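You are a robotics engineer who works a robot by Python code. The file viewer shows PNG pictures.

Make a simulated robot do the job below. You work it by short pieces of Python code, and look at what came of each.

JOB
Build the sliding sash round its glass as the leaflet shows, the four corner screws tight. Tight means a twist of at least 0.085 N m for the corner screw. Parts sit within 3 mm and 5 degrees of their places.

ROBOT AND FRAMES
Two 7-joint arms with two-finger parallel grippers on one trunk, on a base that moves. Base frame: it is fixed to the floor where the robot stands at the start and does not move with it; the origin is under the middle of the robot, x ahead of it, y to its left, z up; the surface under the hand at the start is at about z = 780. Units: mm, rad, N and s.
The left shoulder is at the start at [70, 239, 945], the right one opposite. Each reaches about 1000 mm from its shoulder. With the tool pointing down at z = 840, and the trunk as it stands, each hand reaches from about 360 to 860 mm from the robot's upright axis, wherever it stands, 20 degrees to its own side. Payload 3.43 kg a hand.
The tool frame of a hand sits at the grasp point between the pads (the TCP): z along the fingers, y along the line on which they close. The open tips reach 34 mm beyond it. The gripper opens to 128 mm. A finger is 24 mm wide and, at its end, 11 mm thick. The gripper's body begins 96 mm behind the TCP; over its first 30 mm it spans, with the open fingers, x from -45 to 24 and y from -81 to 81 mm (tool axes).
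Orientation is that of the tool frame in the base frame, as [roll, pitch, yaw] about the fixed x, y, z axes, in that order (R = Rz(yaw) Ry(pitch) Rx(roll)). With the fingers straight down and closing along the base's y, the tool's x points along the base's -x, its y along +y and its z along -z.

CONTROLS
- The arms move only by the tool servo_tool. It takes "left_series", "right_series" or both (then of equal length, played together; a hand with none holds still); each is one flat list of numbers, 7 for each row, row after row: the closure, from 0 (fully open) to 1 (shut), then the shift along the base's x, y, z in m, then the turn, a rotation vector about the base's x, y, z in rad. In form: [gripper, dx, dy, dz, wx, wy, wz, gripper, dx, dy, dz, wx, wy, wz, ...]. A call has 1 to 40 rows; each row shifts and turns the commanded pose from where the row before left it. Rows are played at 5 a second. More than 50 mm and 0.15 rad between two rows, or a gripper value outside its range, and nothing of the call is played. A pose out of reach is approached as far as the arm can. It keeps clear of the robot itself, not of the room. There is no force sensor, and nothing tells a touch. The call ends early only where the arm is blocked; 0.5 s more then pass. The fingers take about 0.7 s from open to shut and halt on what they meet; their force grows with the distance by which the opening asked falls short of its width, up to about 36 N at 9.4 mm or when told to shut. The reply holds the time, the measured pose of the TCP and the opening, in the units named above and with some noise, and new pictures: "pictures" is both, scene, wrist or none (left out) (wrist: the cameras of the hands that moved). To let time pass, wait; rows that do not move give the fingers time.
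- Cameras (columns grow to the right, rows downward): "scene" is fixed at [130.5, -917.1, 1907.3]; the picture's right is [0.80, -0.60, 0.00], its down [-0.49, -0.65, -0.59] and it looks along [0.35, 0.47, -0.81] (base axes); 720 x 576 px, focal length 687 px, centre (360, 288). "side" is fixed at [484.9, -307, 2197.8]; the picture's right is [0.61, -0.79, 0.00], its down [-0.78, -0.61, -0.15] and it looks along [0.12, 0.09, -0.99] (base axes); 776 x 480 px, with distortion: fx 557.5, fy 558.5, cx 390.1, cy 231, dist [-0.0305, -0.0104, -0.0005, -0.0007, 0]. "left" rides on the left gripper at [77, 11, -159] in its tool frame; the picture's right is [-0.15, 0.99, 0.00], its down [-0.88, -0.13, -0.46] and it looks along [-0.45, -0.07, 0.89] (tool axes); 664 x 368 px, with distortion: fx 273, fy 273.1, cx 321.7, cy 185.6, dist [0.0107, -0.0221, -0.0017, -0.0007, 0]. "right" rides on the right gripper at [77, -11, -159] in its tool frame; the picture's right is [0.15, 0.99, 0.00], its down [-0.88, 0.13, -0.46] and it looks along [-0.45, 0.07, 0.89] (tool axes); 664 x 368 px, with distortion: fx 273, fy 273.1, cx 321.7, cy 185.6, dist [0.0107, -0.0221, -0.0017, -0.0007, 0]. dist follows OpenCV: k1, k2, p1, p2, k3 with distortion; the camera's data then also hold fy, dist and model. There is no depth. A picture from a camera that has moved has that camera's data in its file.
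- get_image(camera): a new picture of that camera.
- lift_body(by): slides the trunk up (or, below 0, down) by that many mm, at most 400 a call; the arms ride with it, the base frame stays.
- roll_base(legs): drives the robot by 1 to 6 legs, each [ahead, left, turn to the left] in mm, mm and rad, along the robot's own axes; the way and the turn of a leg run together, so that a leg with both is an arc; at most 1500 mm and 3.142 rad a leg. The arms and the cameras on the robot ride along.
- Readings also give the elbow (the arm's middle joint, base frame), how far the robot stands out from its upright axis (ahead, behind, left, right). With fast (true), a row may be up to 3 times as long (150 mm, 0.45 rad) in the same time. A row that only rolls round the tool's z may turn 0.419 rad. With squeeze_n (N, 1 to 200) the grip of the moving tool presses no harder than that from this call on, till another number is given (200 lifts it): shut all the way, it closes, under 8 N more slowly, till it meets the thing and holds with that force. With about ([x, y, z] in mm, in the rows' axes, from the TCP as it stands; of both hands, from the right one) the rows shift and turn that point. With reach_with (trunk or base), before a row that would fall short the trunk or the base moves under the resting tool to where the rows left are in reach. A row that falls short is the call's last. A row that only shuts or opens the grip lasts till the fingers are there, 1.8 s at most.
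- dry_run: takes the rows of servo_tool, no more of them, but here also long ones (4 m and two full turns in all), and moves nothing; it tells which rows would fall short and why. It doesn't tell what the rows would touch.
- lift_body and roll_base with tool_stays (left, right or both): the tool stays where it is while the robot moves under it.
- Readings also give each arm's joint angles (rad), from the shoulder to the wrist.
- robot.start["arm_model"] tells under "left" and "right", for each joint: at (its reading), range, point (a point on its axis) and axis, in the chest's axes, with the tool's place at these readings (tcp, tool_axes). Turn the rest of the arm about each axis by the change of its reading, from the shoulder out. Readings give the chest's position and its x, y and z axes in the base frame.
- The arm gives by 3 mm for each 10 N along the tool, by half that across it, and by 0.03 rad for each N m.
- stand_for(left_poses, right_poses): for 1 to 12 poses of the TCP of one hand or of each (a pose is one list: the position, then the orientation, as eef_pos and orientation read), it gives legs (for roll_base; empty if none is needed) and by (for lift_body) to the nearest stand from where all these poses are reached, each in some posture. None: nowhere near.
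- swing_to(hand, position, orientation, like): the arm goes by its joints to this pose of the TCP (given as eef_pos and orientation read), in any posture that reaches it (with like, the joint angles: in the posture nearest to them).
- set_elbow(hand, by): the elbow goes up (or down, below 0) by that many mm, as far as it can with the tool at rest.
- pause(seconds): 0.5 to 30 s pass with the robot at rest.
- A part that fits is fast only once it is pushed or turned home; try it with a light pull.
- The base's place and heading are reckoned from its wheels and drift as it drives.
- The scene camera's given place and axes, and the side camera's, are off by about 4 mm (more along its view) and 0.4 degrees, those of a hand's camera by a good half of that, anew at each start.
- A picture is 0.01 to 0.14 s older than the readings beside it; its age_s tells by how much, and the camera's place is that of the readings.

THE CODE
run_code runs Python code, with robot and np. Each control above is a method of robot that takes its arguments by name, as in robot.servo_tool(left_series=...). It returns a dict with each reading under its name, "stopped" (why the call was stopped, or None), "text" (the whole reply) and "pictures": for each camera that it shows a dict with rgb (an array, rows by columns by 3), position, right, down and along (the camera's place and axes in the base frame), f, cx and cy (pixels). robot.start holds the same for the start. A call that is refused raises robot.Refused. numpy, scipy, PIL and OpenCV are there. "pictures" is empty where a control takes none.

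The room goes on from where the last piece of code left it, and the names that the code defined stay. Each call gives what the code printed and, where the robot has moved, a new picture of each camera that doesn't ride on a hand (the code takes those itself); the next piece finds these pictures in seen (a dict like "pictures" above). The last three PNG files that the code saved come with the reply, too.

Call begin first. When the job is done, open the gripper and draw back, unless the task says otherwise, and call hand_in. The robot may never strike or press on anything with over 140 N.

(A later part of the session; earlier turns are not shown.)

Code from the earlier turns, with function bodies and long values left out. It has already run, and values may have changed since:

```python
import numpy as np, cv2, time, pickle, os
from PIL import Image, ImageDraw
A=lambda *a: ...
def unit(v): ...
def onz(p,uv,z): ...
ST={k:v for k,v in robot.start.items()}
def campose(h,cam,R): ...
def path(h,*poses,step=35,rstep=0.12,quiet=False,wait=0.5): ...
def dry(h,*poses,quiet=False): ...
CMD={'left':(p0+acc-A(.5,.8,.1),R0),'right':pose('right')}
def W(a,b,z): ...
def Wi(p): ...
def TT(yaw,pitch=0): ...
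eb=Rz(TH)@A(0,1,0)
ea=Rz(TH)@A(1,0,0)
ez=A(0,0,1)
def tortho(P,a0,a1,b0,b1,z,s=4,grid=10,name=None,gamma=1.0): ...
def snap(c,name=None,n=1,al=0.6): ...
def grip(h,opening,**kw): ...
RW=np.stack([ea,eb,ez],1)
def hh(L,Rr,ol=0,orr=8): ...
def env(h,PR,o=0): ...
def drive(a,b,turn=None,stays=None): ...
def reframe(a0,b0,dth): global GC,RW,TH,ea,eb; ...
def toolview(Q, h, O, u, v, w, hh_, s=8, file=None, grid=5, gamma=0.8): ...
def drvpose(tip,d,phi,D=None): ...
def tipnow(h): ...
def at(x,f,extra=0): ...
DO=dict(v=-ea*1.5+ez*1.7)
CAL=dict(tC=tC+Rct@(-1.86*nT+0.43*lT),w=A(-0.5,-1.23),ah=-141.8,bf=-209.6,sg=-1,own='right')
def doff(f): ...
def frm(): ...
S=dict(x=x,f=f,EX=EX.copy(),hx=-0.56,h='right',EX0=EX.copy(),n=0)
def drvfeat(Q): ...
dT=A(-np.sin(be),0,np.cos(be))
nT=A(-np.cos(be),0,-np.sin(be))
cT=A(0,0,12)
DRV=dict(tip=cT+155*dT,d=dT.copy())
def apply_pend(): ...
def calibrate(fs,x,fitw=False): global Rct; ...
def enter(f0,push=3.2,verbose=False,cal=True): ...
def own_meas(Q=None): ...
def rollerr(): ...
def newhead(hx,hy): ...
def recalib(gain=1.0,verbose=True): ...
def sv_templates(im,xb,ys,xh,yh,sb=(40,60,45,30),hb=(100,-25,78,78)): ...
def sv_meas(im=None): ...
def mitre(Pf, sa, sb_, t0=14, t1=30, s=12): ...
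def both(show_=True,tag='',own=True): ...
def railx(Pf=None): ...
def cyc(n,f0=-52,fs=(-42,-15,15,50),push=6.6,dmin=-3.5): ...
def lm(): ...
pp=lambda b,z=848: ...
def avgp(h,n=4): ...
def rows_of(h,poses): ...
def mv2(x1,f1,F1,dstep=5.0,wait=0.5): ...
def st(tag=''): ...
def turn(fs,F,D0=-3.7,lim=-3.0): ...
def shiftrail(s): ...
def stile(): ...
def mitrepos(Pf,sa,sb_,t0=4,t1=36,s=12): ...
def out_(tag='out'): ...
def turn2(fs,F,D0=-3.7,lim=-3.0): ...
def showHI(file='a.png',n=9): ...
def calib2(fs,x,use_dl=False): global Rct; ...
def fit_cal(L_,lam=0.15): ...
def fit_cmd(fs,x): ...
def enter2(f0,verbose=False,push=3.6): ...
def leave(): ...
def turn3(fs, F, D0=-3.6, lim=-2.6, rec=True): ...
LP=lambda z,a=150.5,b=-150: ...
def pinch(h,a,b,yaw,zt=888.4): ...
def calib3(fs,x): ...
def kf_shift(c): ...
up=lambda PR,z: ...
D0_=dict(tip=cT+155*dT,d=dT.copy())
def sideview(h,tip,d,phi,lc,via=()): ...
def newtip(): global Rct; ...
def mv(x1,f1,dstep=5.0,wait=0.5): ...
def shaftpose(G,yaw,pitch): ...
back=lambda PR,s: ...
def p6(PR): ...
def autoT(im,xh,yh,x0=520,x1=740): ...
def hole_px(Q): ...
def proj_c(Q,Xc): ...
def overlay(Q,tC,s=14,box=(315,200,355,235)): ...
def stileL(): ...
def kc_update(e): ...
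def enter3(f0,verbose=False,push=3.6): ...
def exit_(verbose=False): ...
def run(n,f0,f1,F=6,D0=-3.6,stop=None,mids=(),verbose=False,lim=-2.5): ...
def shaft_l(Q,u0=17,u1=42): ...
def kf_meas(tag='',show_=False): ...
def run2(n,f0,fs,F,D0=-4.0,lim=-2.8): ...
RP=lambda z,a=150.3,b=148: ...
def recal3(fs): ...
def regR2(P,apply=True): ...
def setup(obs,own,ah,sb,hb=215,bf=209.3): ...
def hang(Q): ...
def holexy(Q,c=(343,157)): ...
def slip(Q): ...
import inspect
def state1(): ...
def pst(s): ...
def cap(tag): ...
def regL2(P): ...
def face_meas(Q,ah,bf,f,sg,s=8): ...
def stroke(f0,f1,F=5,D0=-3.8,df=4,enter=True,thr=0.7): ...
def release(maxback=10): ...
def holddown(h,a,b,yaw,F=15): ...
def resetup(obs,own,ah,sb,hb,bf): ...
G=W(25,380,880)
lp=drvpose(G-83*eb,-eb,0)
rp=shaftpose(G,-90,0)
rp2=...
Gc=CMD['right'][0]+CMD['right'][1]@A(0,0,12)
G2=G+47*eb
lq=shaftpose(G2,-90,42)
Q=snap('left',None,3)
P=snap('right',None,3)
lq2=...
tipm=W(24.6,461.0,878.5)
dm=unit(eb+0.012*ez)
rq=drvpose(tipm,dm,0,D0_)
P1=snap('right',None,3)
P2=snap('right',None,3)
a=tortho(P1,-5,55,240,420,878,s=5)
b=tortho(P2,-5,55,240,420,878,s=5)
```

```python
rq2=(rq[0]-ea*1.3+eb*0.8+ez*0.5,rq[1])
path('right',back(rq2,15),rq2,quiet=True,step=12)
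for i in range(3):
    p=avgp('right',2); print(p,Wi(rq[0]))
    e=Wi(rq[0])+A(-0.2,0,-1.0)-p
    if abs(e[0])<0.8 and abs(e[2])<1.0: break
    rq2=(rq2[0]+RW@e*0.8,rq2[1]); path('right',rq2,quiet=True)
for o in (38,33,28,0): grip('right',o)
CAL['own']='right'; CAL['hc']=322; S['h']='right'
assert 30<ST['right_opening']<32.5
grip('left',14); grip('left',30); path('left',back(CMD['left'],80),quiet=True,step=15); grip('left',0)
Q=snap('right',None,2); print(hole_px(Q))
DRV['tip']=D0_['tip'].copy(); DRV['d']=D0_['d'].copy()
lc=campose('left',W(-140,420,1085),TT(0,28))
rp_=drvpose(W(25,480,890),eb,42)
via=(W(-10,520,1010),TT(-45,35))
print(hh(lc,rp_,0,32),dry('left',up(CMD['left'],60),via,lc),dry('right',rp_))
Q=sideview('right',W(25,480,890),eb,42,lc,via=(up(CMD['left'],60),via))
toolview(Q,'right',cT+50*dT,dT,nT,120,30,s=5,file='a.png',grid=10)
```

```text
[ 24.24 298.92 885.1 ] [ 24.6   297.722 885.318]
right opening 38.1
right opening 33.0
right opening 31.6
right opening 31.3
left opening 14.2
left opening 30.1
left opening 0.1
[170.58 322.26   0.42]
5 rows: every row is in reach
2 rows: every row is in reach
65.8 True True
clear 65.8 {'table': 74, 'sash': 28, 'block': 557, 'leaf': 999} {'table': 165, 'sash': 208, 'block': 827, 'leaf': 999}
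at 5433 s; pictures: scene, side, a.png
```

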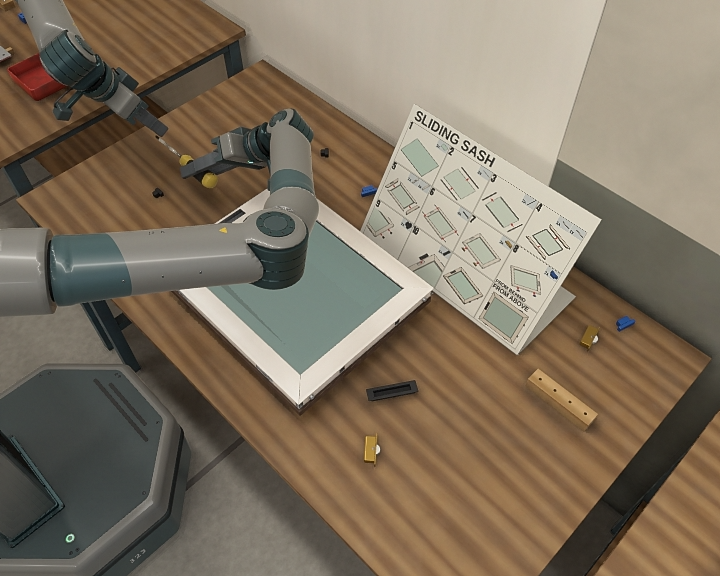

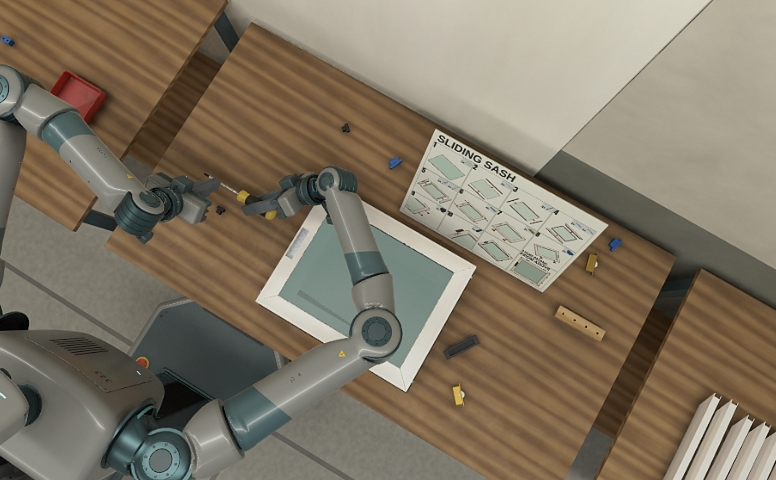

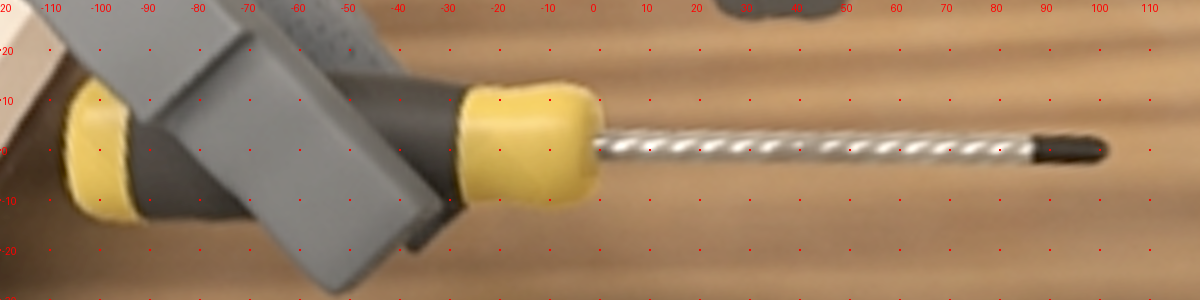

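```python
DRV['tip']=cT+151.3*dT-1.0*nT; DRV['d']=unit(dT-0.011*nT)
path('left',(W(-10,560,1060),TT(-20,15)),(W(40,630,1070),TT(-45,0)),quiet=True)
path('right',drvpose(W(25,480,905),eb,20),drvpose(W(30,470,1000),eb,0),quiet=True)
drive(-735,363)
drive(-735,-420,turn=0)
drive(-538,-425)
```

```text
drive None [-732.5  362.5   -0.1] L [-163.  632. 1069.] R [-171.  310. 1007.]
drive None [-741.7 -403.3   -0.2] L [-171. -139. 1068.] R [-180. -461. 1007.]
drive None [-531.8 -431.    -0.5] L [  34. -163. 1068.] R [  27. -485. 1007.]
at 5449 s; pictures: scene, side
```

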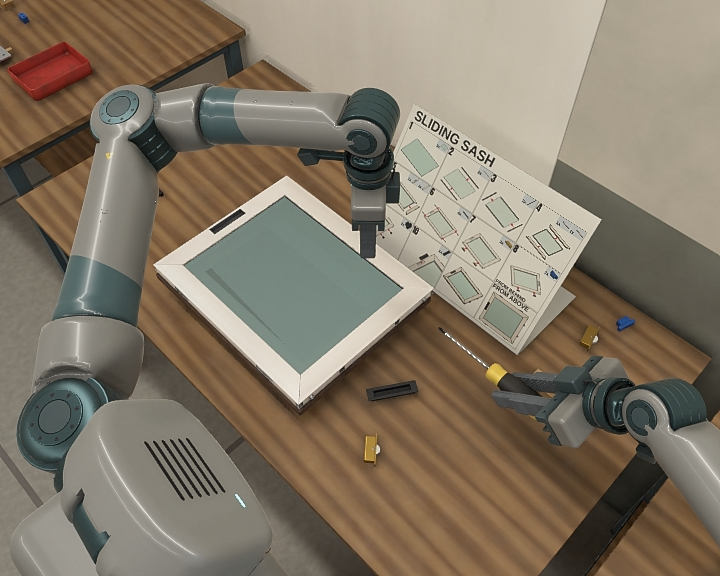

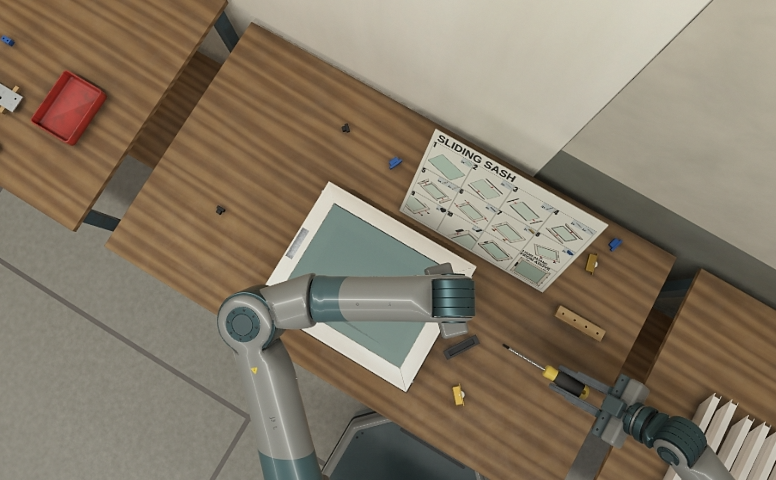

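```python
print(ST['chest position'])
path('left',campose('left',W(0,-120,1160),TT(-90,-5)),quiet=True)
P=snap('left',None,3)
c,N=regR2(P)
tortho(P,-200,200,-260,0,858.2,s=3,grid=20,name='a.png')
```

```text
[15.5, -718.3, 1169.2]
[  -0.003 -209.643] 0.017970448278680554 -174.008175108051
at 5451 s; pictures: scene, side, a.png
```

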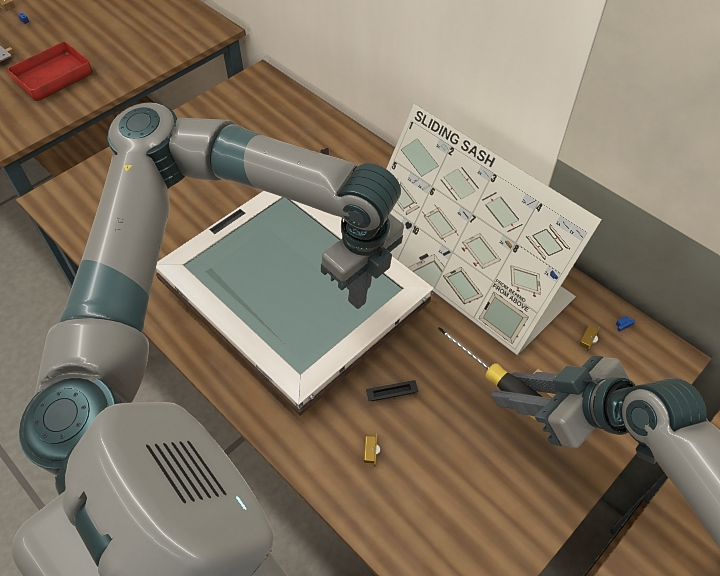

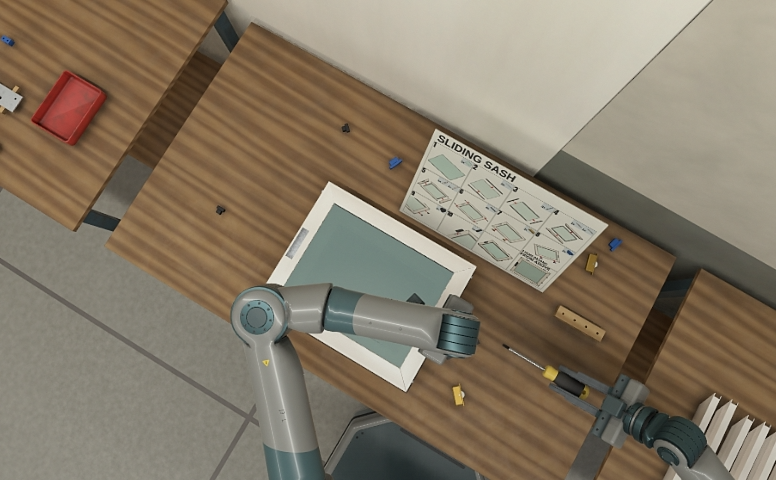

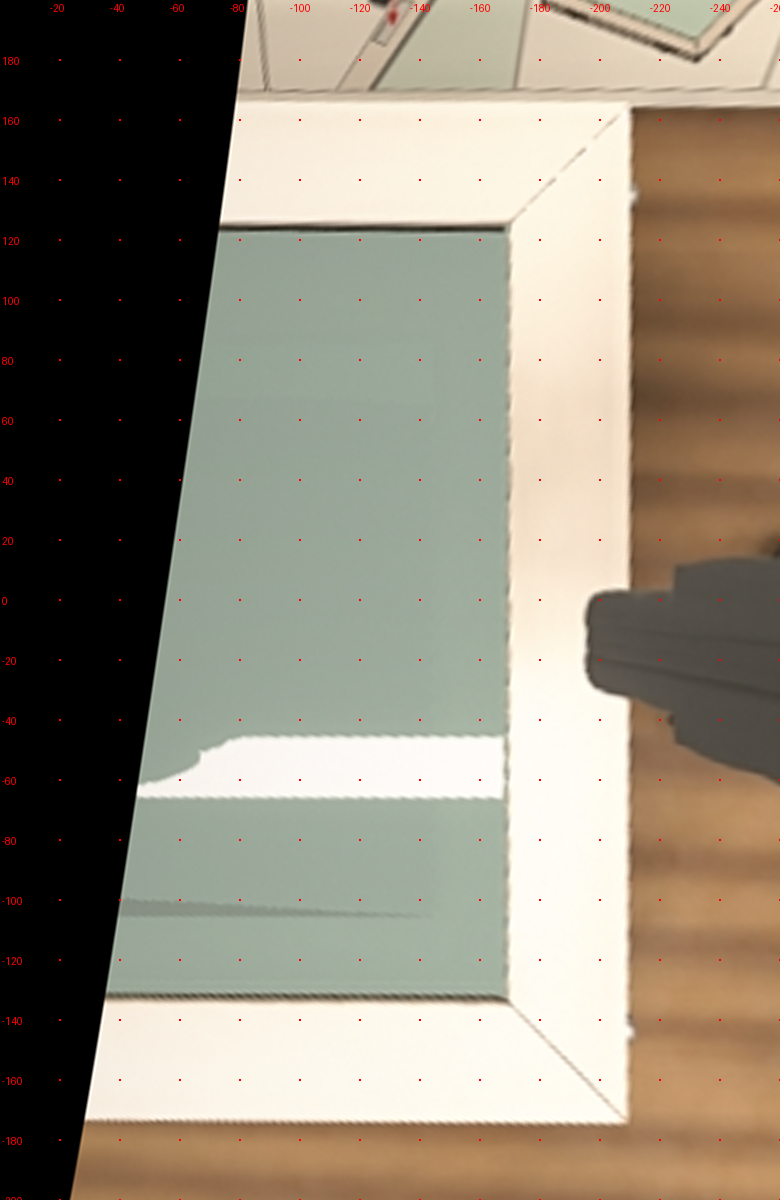

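```python
reframe(N+170-145*c[0],c[1]+209.6,np.degrees(c[0]))
hv=(W(149,-148,905),TT(90)); print(env('left',hv))
print(dry('left',(W(20,-120,1010),TT(-45)),(W(60,-120,1000),TT(0)),(W(100,-135,985),TT(45)),up(hv,70),hv))
path('left',(W(20,-120,1010),TT(-45)),(W(60,-120,1000),TT(0)),(W(100,-135,985),TT(45)),up(hv,70),quiet=True)
path('left',hv,quiet=True,step=20)
P=snap('left',None,3)
tortho(P,100,200,-240,-110,858.2,s=6,grid=10,name='c.png')
holddown('left',149,-148,90)
newtip()
path('right',drvpose(W(100,-300,930),eb,0),quiet=True)
im=setup('left','right',141.5,-1,hb=216,bf=209.6)
Image.fromarray(im).save('a.png')
Q=snap('right',None,2); overlay(Q,CAL['tC'],s=10,box=(275,180,355,250)).save('b.png')
print(own_meas(Q),hole_px(Q),shaft_l(Q),face_meas(Q,CAL['ah'],CAL['bf'],0,CAL['sg']))
```

```text
GC [ 490.899 -232.603    0.   ] TH 6.246374762933724
{'table': 91, 'sash': 13, 'block': 282, 'leaf': 85}
9 rows: every row is in reach
True
897.0 [ 148.56 -148.19  896.6 ]
894.5 [ 150.34 -147.53  894.8 ]
892.0 [ 150.01 -147.8   891.7 ]
889.5 [ 150.01 -147.8   891.7 ]
888.0 [ 150.01 -147.8   891.7 ]
886.5 [ 150.01 -147.8   891.7 ]
[-4.323 -1.349] [170.48 322.27   0.42] (2.22197110411778, 14.278149604797363) (array([144.052, 841.938, 858.392]), 28.3624267578125, array([[841.5  ,  20.535, 858.338,  23.904],
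       [841.938,  22.159, 858.451,  21.644]]))
at 5479 s; pictures: scene, side, c.png, a.png, b.png
```

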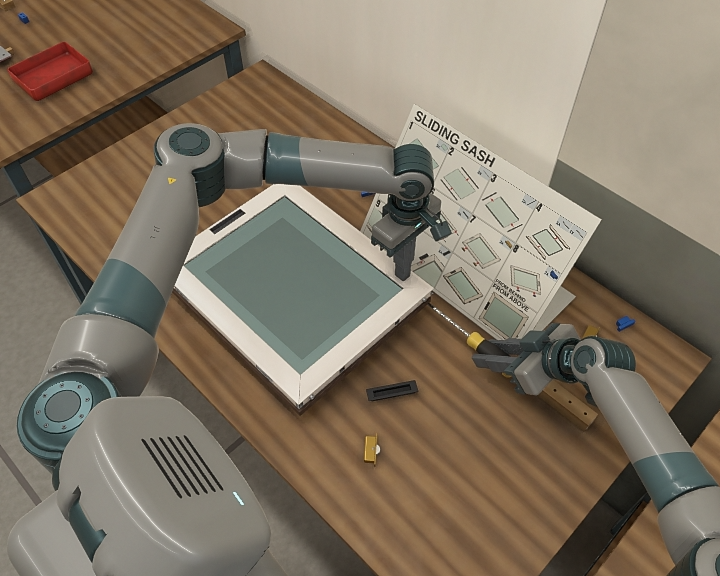

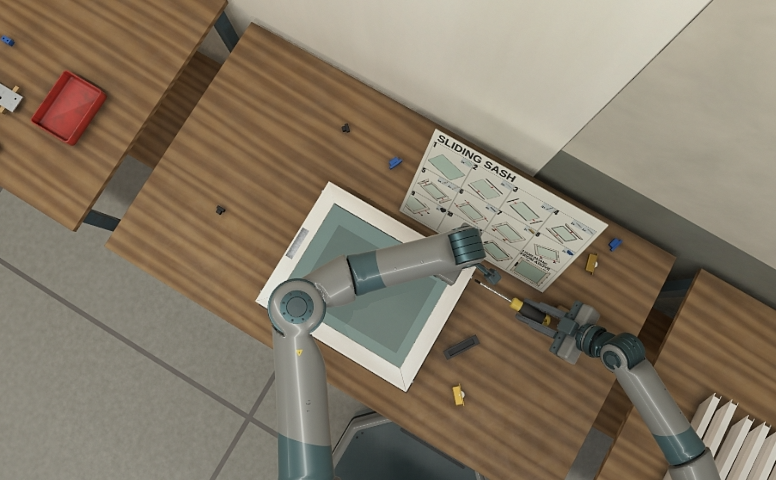

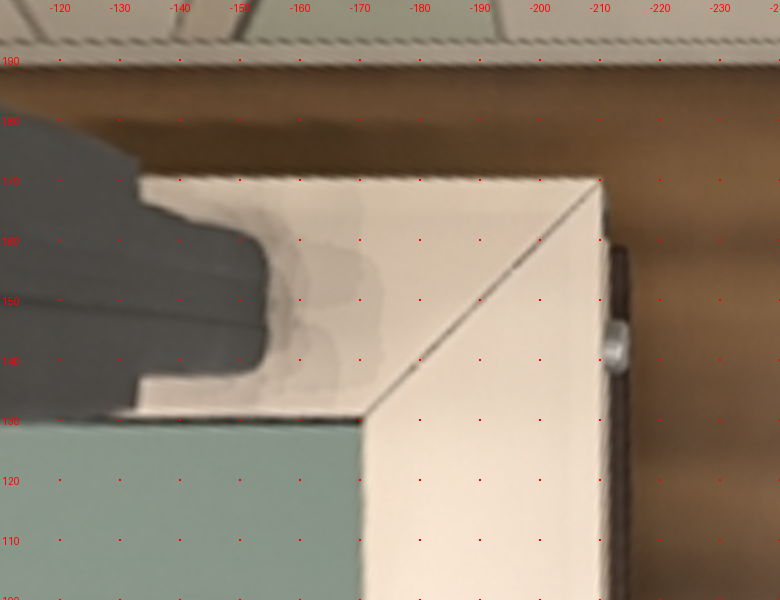

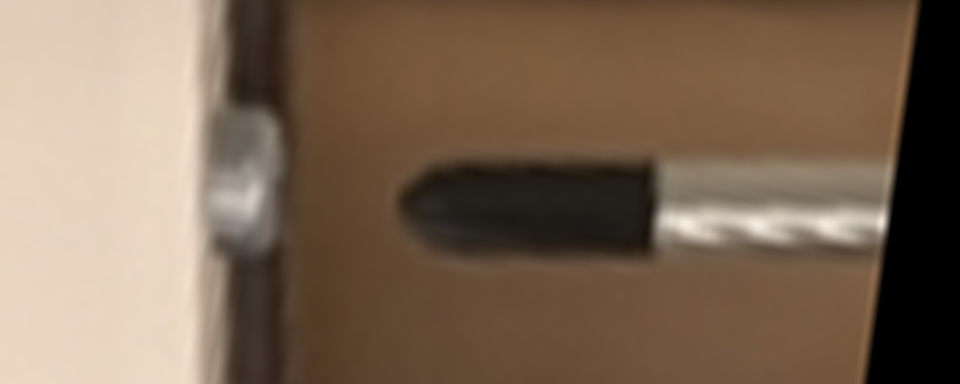

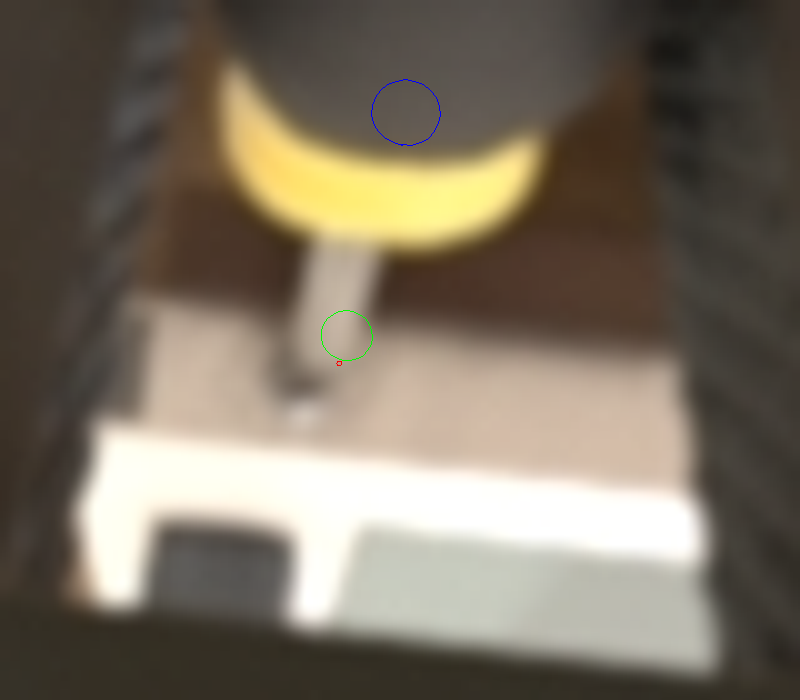

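```python
autoT(im,283,180,x0=580)
recal3([-58,-28,4,34])
print(S['hx'],DRV,CAL['w'],DO['v'])
print(stroke(-58,36,F=7,df=3,thr=0.65))
```

```text
656 208
(array([ 4.9, -1. ,  1. ]), array([-2.31,  0.75,  1.  ]))
-58 [-3.8 -2.7] [ 3.2 -3.2 -0. ] [143.5 842.1 858.8] 34 [23. 22.  7. 20.]
-28 [-4.1 -1.6] [ 2.7 -2.4 -0. ] [143.7 841.2 858. ] 30 [23. 24. 22. 21.]
4 [-4.7 -1.1] [ 2.6 -1.9 -0. ] [144.5 841.8 858.4] 27 [21. 24. 21. 22.]
34 [-4.4  0.2] [ 1.6 -1.6 -0. ] [143.9 841.1 857.9] 33 [ 9. 24. 21. 21.]
[[ 2.3  6.6]
 [ 1.9 10.4]
 [ 2.2  9.7]
 [ 1.5  7. ]]
cam dn,dl,wa [1.079 0.072 0.326] [-0.11 -0.07 -0.38 -0.17  0.21  0.49]
dn,wa [1.197 0.587]
cal 34 own [-3.8 -0.1] v -4.1 depth 0.90 push -2.1 head -2.31 mitre 0.43  q 0.98 1.00 [170.27 323.11]
cal 4 own [-5.1 -0.7] v -4.7 depth 1.27 push -1.7 head -2.31 mitre 0.44  q 0.99 0.99 [170.05 322.44]
cal -28 own [-4.3 -2. ] v -3.4 depth 1.02 push -2.0 head -2.31 mitre 0.41  q 0.99 1.00 [169.6  322.23]
cal -58 own [-2.8 -2.6] v -2.2 depth 1.46 push -1.5 head -2.25 mitre 0.43  q 0.98 1.00 [169.95 322.09]
cmd a,z,n,l [-2.12  -0.354 -0.774 -2.127] [0.306 0.226] ax -1.8224999999999998
-2.31 {'tip': array([-111.579,    0.146,  116.866]), 'd': array([-0.724,  0.   ,  0.69 ])} [ 0.587 -0.63 ] [2.108 0.231 0.354]
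ent (0, 0, -2.4)
f -58.0 dp -2.85 hx -2.31 mg 0.41 hc 322.1 hr 169.8 re -0.17 op 31.3 push 3.6
f -55.0 dp -2.85 hx -2.31 mg 0.41 hc 322.0 hr 169.9 re -0.06 op 31.3 push 3.6
f -52.0 dp -2.85 hx -2.31 mg 0.43 hc 322.0 hr 170.0 re  0.07 op 31.3 push 3.6
f -49.0 dp -2.85 hx -2.31 mg 0.42 hc 321.9 hr 170.0 re -0.11 op 31.3 push 3.6
f -46.0 dp -2.85 hx -2.31 mg 0.43 hc 321.7 hr 169.9 re -0.12 op 31.3 push 3.6
f -43.0 dp -2.79 hx -2.31 mg 0.44 hc 321.4 hr 169.9 re  0.17 op 31.3 push 3.7
f -40.0 dp -2.79 hx -2.31 mg 0.43 hc 321.6 hr 169.7 re  0.16 op 31.3 push 3.7
f -37.0 dp -2.85 hx -2.31 mg 0.45 hc 321.7 hr 169.7 re  0.14 op 31.3 push 3.6
f -34.0 dp -2.92 hx -2.31 mg 0.44 hc 321.7 hr 169.6 re -0.09 op 31.3 push 3.6
f -31.0 dp -3.29 hx -2.31 mg 0.45 hc 321.9 hr 169.6 re -0.18 op 31.3 push 3.2
f -28.0 dp -3.85 hx -2.31 mg 0.44 hc 322.1 hr 169.6 re  0.00 op 31.3 push 2.6
f -25.0 dp -3.85 hx -2.31 mg 0.45 hc 322.1 hr 169.7 re  0.04 op 31.3 push 2.6
f -22.0 dp -3.85 hx -2.31 mg 0.44 hc 322.1 hr 169.7 re  0.00 op 31.3 push 2.6
f -19.0 dp -3.85 hx -2.31 mg 0.43 hc 321.9 hr 169.6 re  0.04 op 31.3 push 2.6
f -16.0 dp -3.72 hx -2.44 mg 0.43 hc 321.9 hr 169.6 re  0.37 op 31.3 push 2.6
f -13.0 dp -3.60 hx -2.44 mg 0.61 hc 321.9 hr 169.7 re  0.97 op 31.3 push 2.8
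stall?
at 5518 s; pictures: scene, side
```

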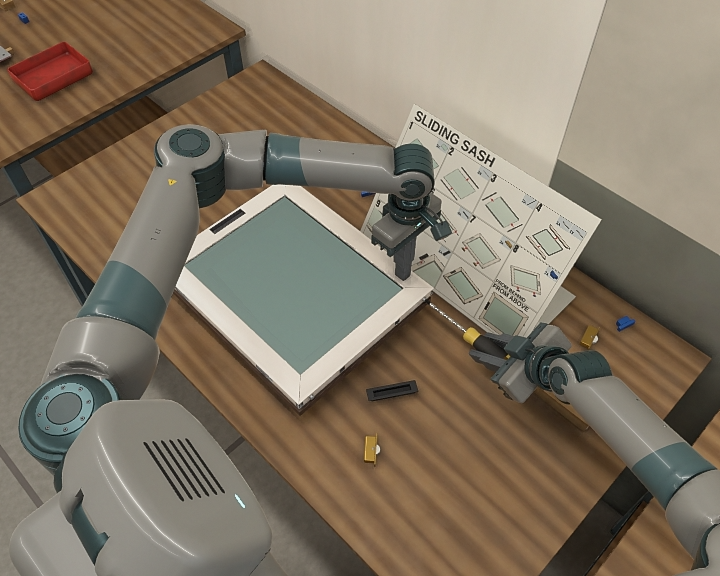

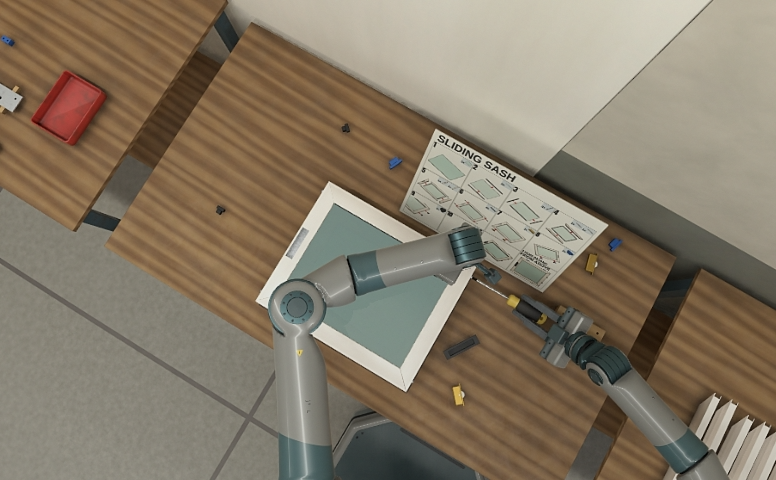

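```python
ok=release(maxback=9); print(ok)
if ok:
    mv(14,0); path('right',at(50,0,A(0,0,15)),drvpose(W(100,-300,900),eb,0),quiet=True)
    path('left',up(CMD['left'],12),quiet=True,step=6); path('left',up(CMD['left'],110),quiet=True)
Image.fromarray(robot.start['pictures']['side']['rgb']).save('a.png')
```

```text
f -13.0 dp -3.60 hx -2.38 mg 0.65 hc 321.8 hr 169.6 re  0.82 op 31.3 push -1.9
f -14.0 dp -3.53 hx -2.38 mg 0.65 hc 322.0 hr 169.7 re  0.36 op 31.3 push -1.9
f -15.0 dp -3.41 hx -2.38 mg 0.61 hc 321.9 hr 169.6 re  0.09 op 31.3 push -1.8
f -16.0 dp -3.47 hx -2.38 mg 0.55 hc 321.9 hr 169.6 re -0.05 op 31.3 push -1.8
f -17.0 dp  0.02 hx -2.31 mg 0.47 hc 321.9 hr 169.7 re -0.40 op 31.3 push 1.8
out own [ 1.  -0.4] v 1.0 r 0.1 sl -0.3 (8) dp 4.1 tot [-0.2 -0.1  0.2]
True
at 5532 s; pictures: scene, side, a.png
```

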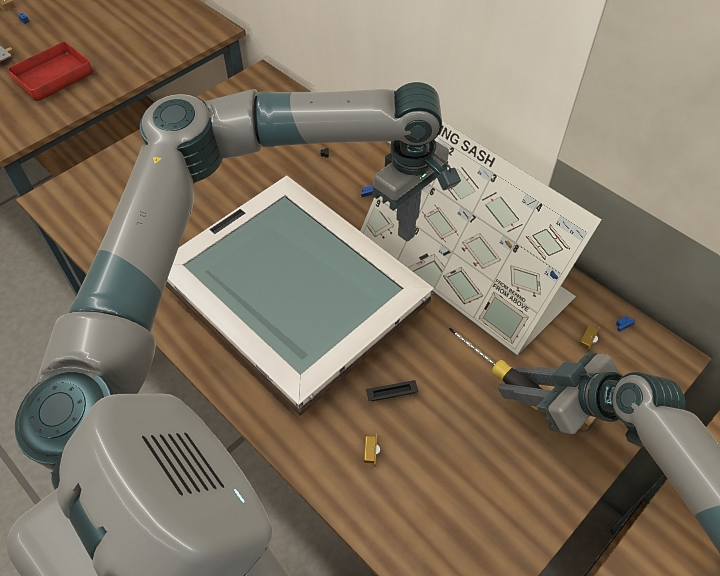

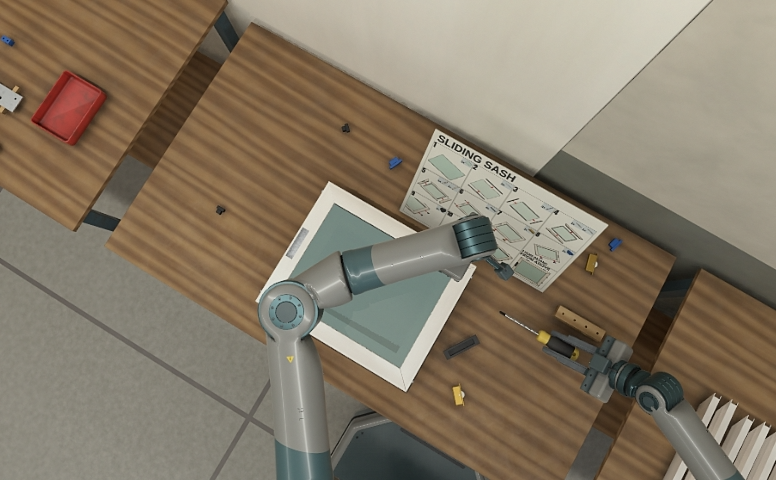

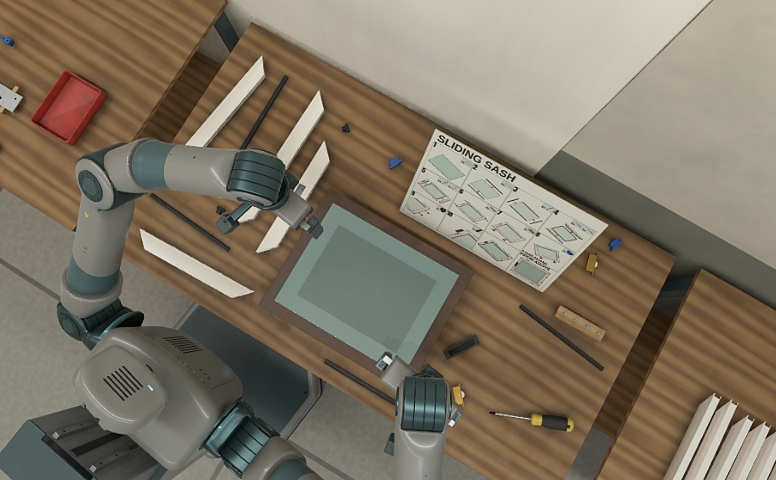

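```python
tip0=W(60,-300,860)
rp=drvpose(tip0,eb,0); G=tip0-eb*71; lp=shaftpose(G,-90,30)
path('right',rp,quiet=True)
path('left',(W(100,-150,1010),TT(45)),(W(70,-200,1010),TT(0)),(W(60,-280,1010),TT(-45,10)),up(lp,130),quiet=True)
grip('left',30)
path('left',up(lp,40),quiet=True)
Q=snap('left',None,3)
tortho(Q,20,100,-440,-280,860,s=6,name='a.png')
print(avgp('left',2),Wi(tipnow('right')))
Rh=TT(90,10); rq=(tip0-eb*152-Rh@A(0,0,22),Rh); print(hh(lp,rq,5,46),hh(lp,up(rq,40),5,46))
```

```text
left opening 29.9
[  63.1  -366.54  910.7 ] [  57.73  -299.572  860.6  ]
46.8 61.0
at 5545 s; pictures: scene, side, a.png
```

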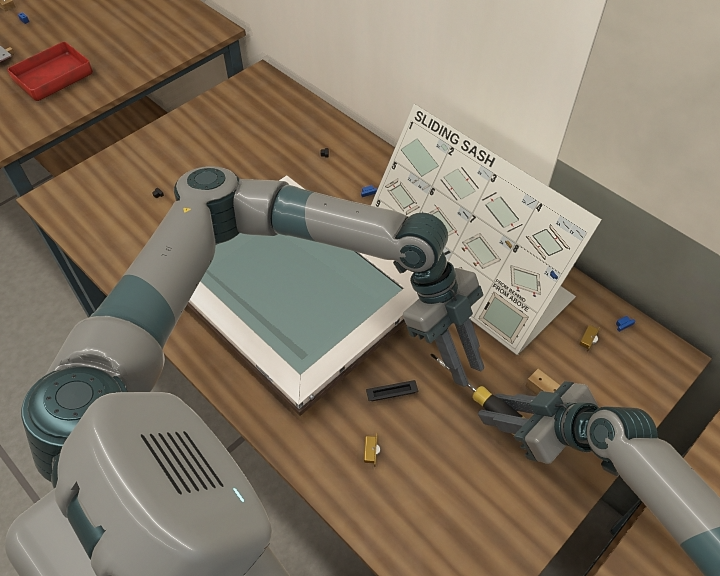

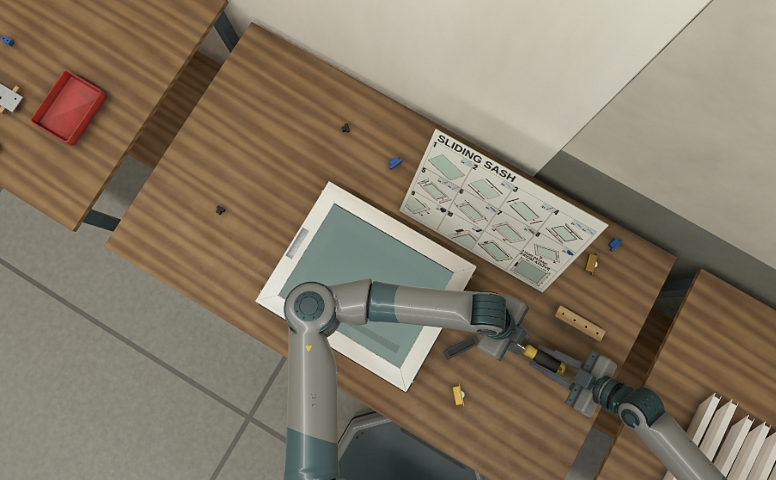

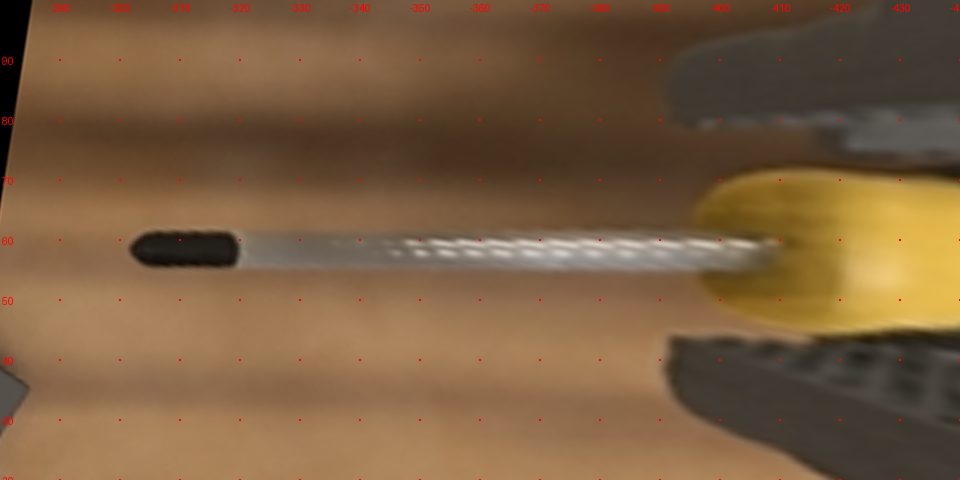

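```python
lp2=(lp[0]-ea*2.0+ez*1.5,lp[1])
path('left',up(lp2,20),lp2,quiet=True,step=12)
for i in range(3):
    p=avgp('left',2); print(p)
    e=A(58.2-p[0],0,871.0-p[2])
    if abs(e[0])<0.7 and abs(e[2])<1.5: break
    lp2=(lp2[0]+ea*e[0]*0.8+ez*e[2]*0.8,lp2[1]); path('left',lp2,quiet=True)
for o in (18,10,0): grip('left',o)
assert ST['left_opening']>3.5
grip('right',38); grip('right',48)
tipm=W(58.0,-301,861)
rq=(tipm-eb*152-Rh@A(0,0,22),Rh)
path('right',back(CMD['right'],25),up(rq,20),rq,quiet=True,step=15)
for i in range(3):
    p=avgp('right',2); print(p,Wi(rq[0]))
    e=Wi(rq[0])-p if i==0 else tgt-p
    if i==0: tgt=Wi(rq[0]); rq2=rq
    if abs(e[0])<0.8 and abs(e[2])<1.0: break
    rq2=(rq2[0]+RW@e*0.8,rq2[1]); path('right',rq2,quiet=True)
for o in (38,33,28,0): grip('right',o)
Q=snap('right',None,2); P=snap('left',None,2); Image.fromarray(np.vstack([Q['rgb'],P['rgb']])).save('a.png')
```

```text
[  58.2 -365.3  870.8]
left opening 18.0
left opening 10.1
left opening 5.0
right opening 38.2
right opening 48.4
[  58.76 -456.65  883.1 ] [  58.    -456.82   882.666]
right opening 38.5
right opening 33.5
right opening 31.5
right opening 31.2
at 5566 s; pictures: scene, side, a.png
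```

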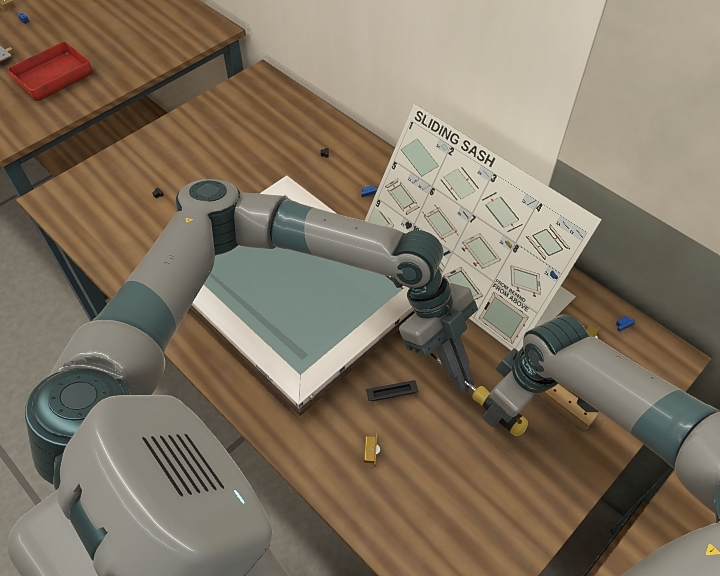

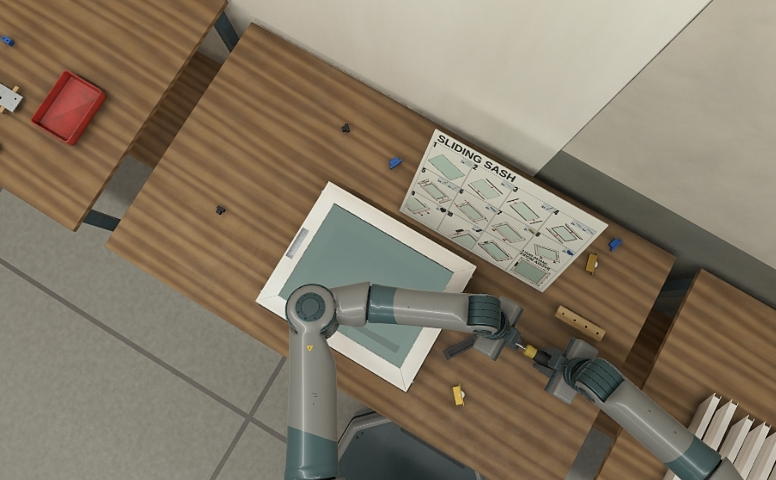

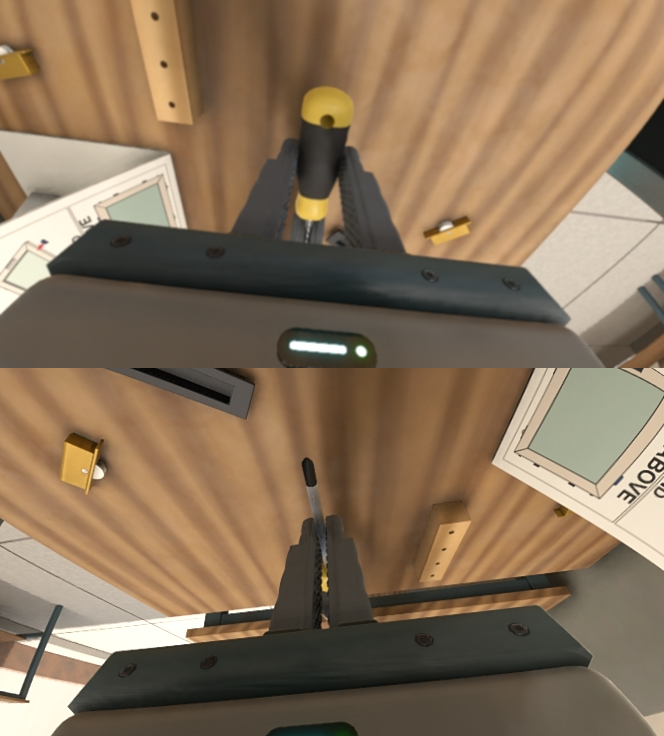

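```python
grip('left',14); grip('left',30)
path('left',up(CMD['left'],60),up(CMD['left'],150),quiet=True); grip('left',0)
path('left',(W(0,-150,1050),TT(-45)),(W(-100,0,1080),TT(0)),quiet=True)
P0=robot.start['pictures']['side']; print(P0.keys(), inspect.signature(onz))
Pn=snap('side',None,3)
Pn0=dict(Pn); Pn0['rgb']=P0['rgb']
a=tortho(Pn0,-260,260,-700,-100,795,s=1.6,grid=50); b=tortho(Pn,-260,260,-700,-100,858,s=1.6,grid=50)
Image.fromarray(np.array(a)).save('a.png'); Image.fromarray(np.array(b)).save('b.png')
```

```text
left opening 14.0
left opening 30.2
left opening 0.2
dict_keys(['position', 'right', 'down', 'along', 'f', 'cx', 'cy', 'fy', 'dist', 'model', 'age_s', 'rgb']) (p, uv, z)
at 5577 s; pictures: scene, side, a.png, b.png
```

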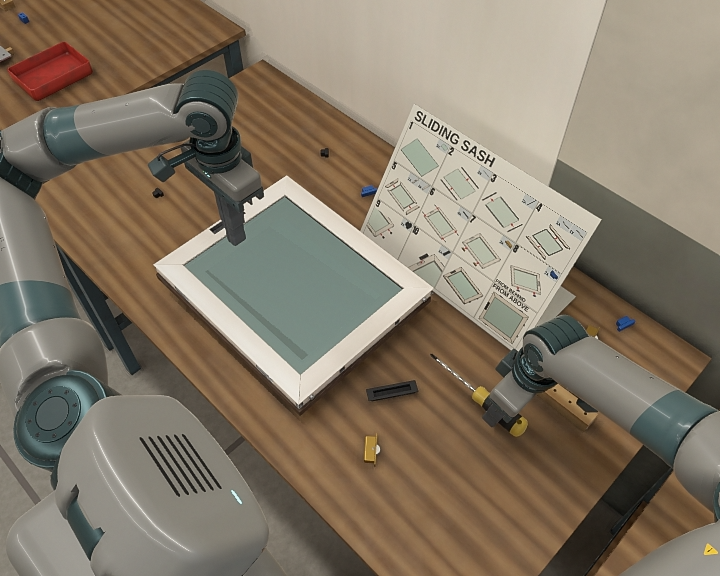

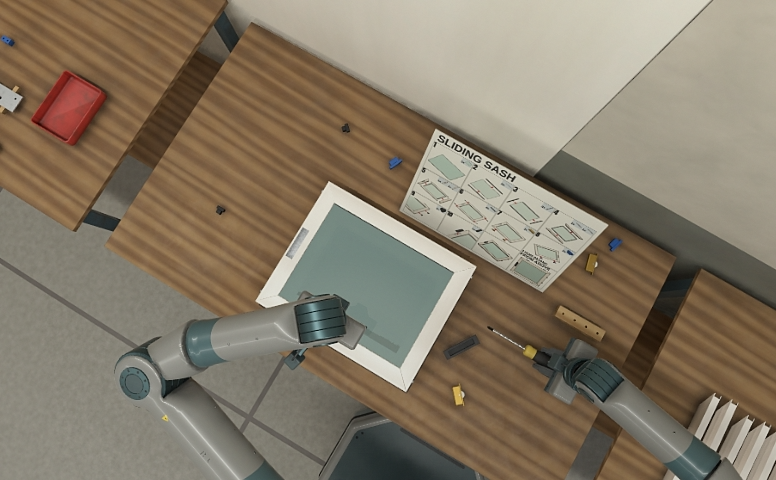

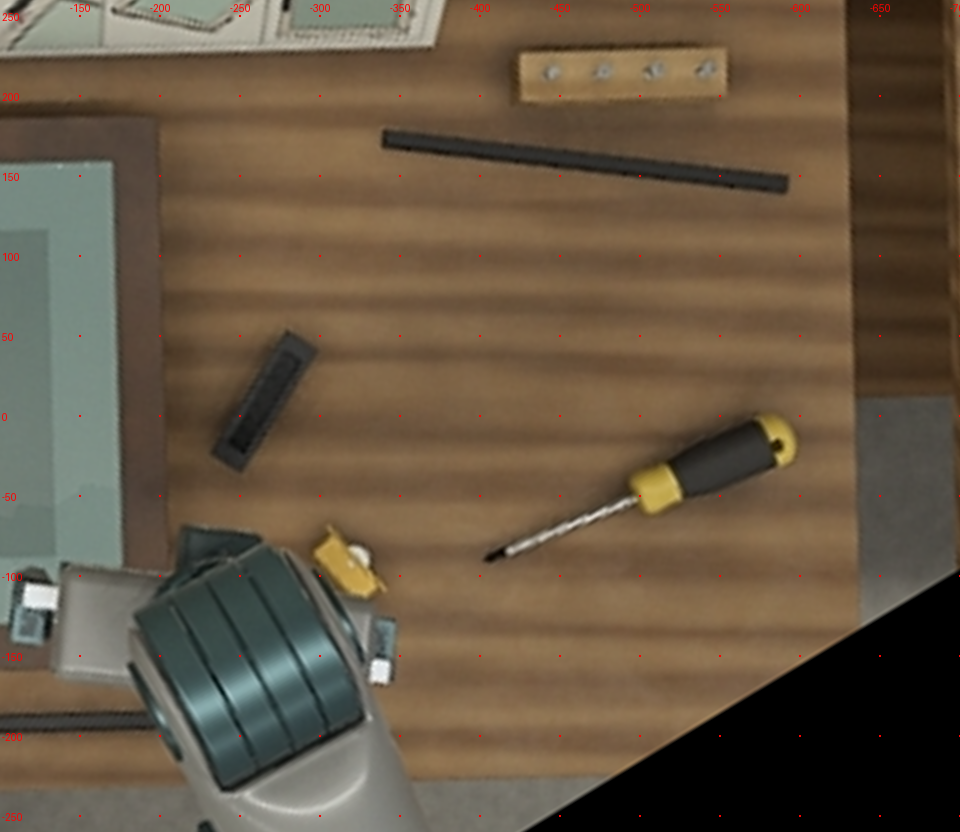

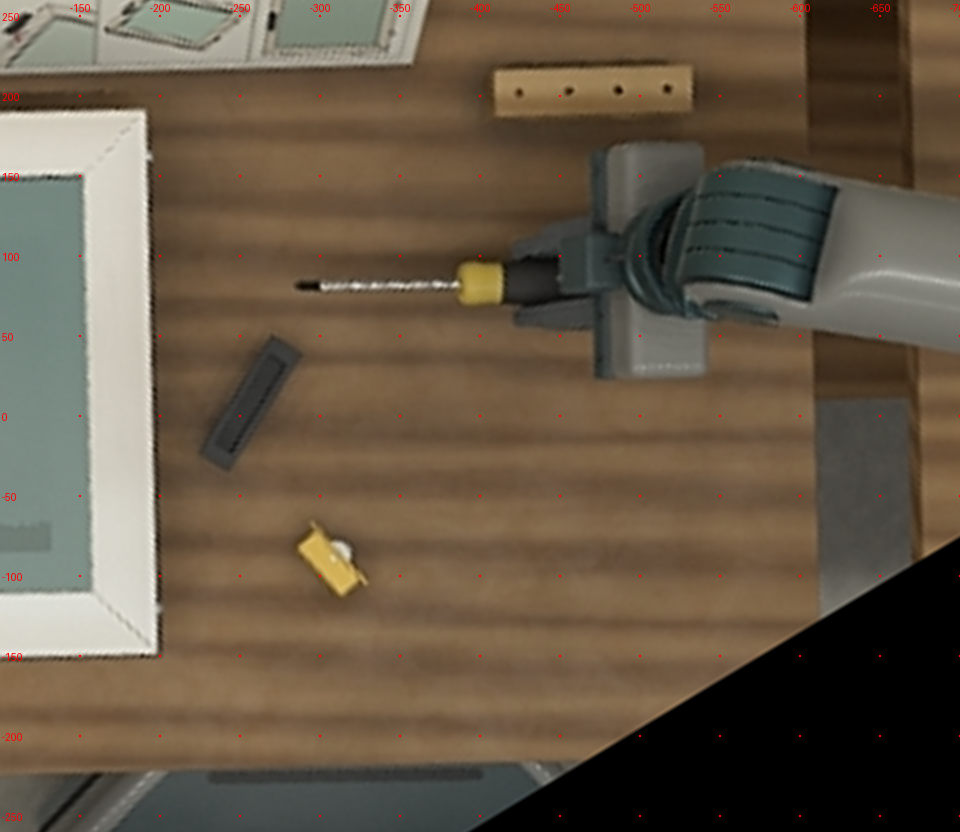

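```python
Rh2=TT(111.6,10); Hh=W(-57,-560,796.0)
hq=(Hh-Rh2@A(0,0,22),Rh2); print(Wi(hq[0]),env('right',hq,48),dry('right',up(hq,70),hq))
path('right',up(hq,70),up(hq,14),quiet=True,step=25)
for dz in (6,3,1.5,0,-1.5,-3):
    path('right',up(hq,dz),quiet=True,step=4); p=avgp('right',2); lag=p[2]-Wi(CMD['right'][0])[2]; print(dz,p,round(lag,1))
    if dz<3 and lag>1.6: break
Q=snap('right',None,2); Image.fromarray(Q['rgb']).save('a.png')
```

```text
3 rows: every row is in reach
[ -55.594 -563.552  817.666] {'table': 2, 'sash': 302, 'block': 156, 'leaf': 999} True
6 [ -56.6  -563.58  823.3 ] -0.4
3 [ -57.73 -563.31  819.95] -0.7
1.5 [ -57.3  -563.01  818.3 ] -0.9
0 [ -56.79 -562.96  817.  ] -0.7
-1.5 [ -56.64 -562.98  817.  ] 0.8
-3 [ -56.53 -562.94  816.9 ] 2.2
at 5592 s; pictures: scene, side, a.png
```

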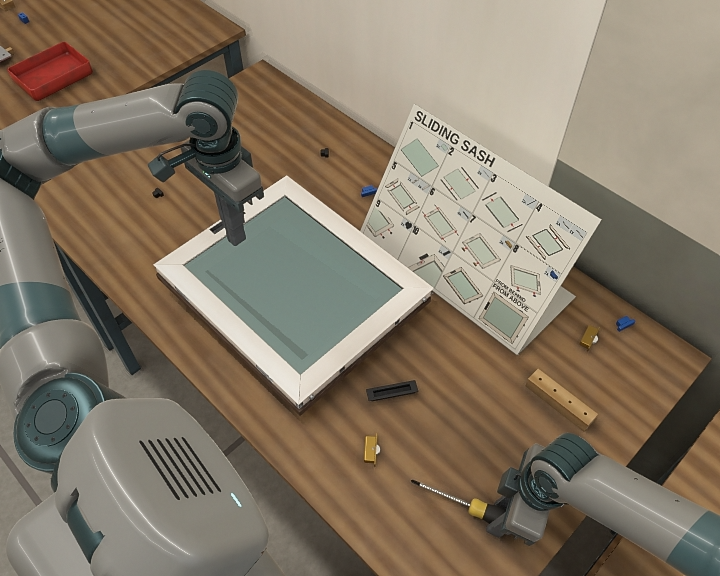

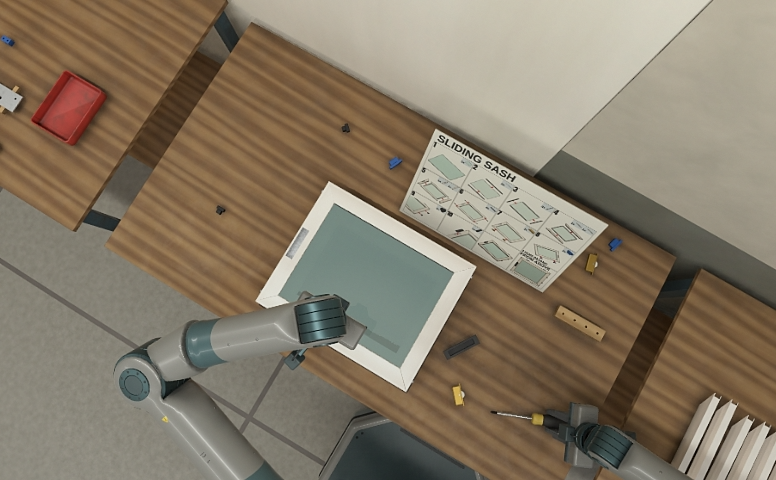

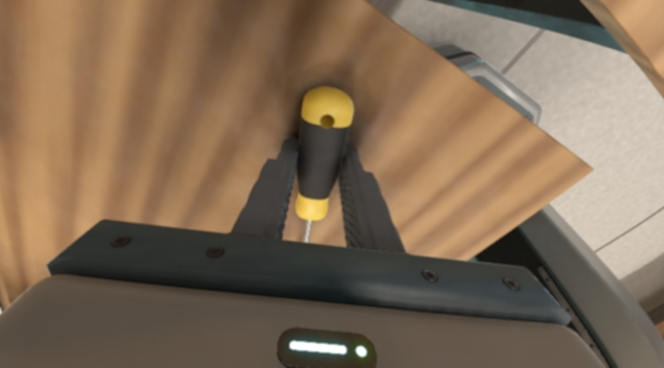

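```python
path('right',up(hq,0.3),quiet=True)
grip('right',34); grip('right',46)
path('right',up(hq,40),up(hq,160),quiet=True,step=20)
grip('right',30)
# look at leaflet with left camera
lc=campose('left',W(60,-180,1060),TT(0,48)); print(env('left',lc),Wi(lc[0]))
print(dry('left',lc))
path('left',(W(-50,-100,1080),TT(0,20)),quiet=True)
lc=campose('left',W(20,-180,1060),TT(0,55)); print(env('left',lc),Wi(lc[0]))
```

```text
right opening 34.3
right opening 46.3
right opening 30.3
{'table': 199, 'sash': 142, 'block': 281, 'leaf': 62} [ 229.683 -191.    1010.83 ]
4 rows: every row is in reach
True
{'table': 222, 'sash': 150, 'block': 293, 'leaf': 104} [ 194.411 -191.    1031.876]
at 5603 s; pictures: scene, side
```

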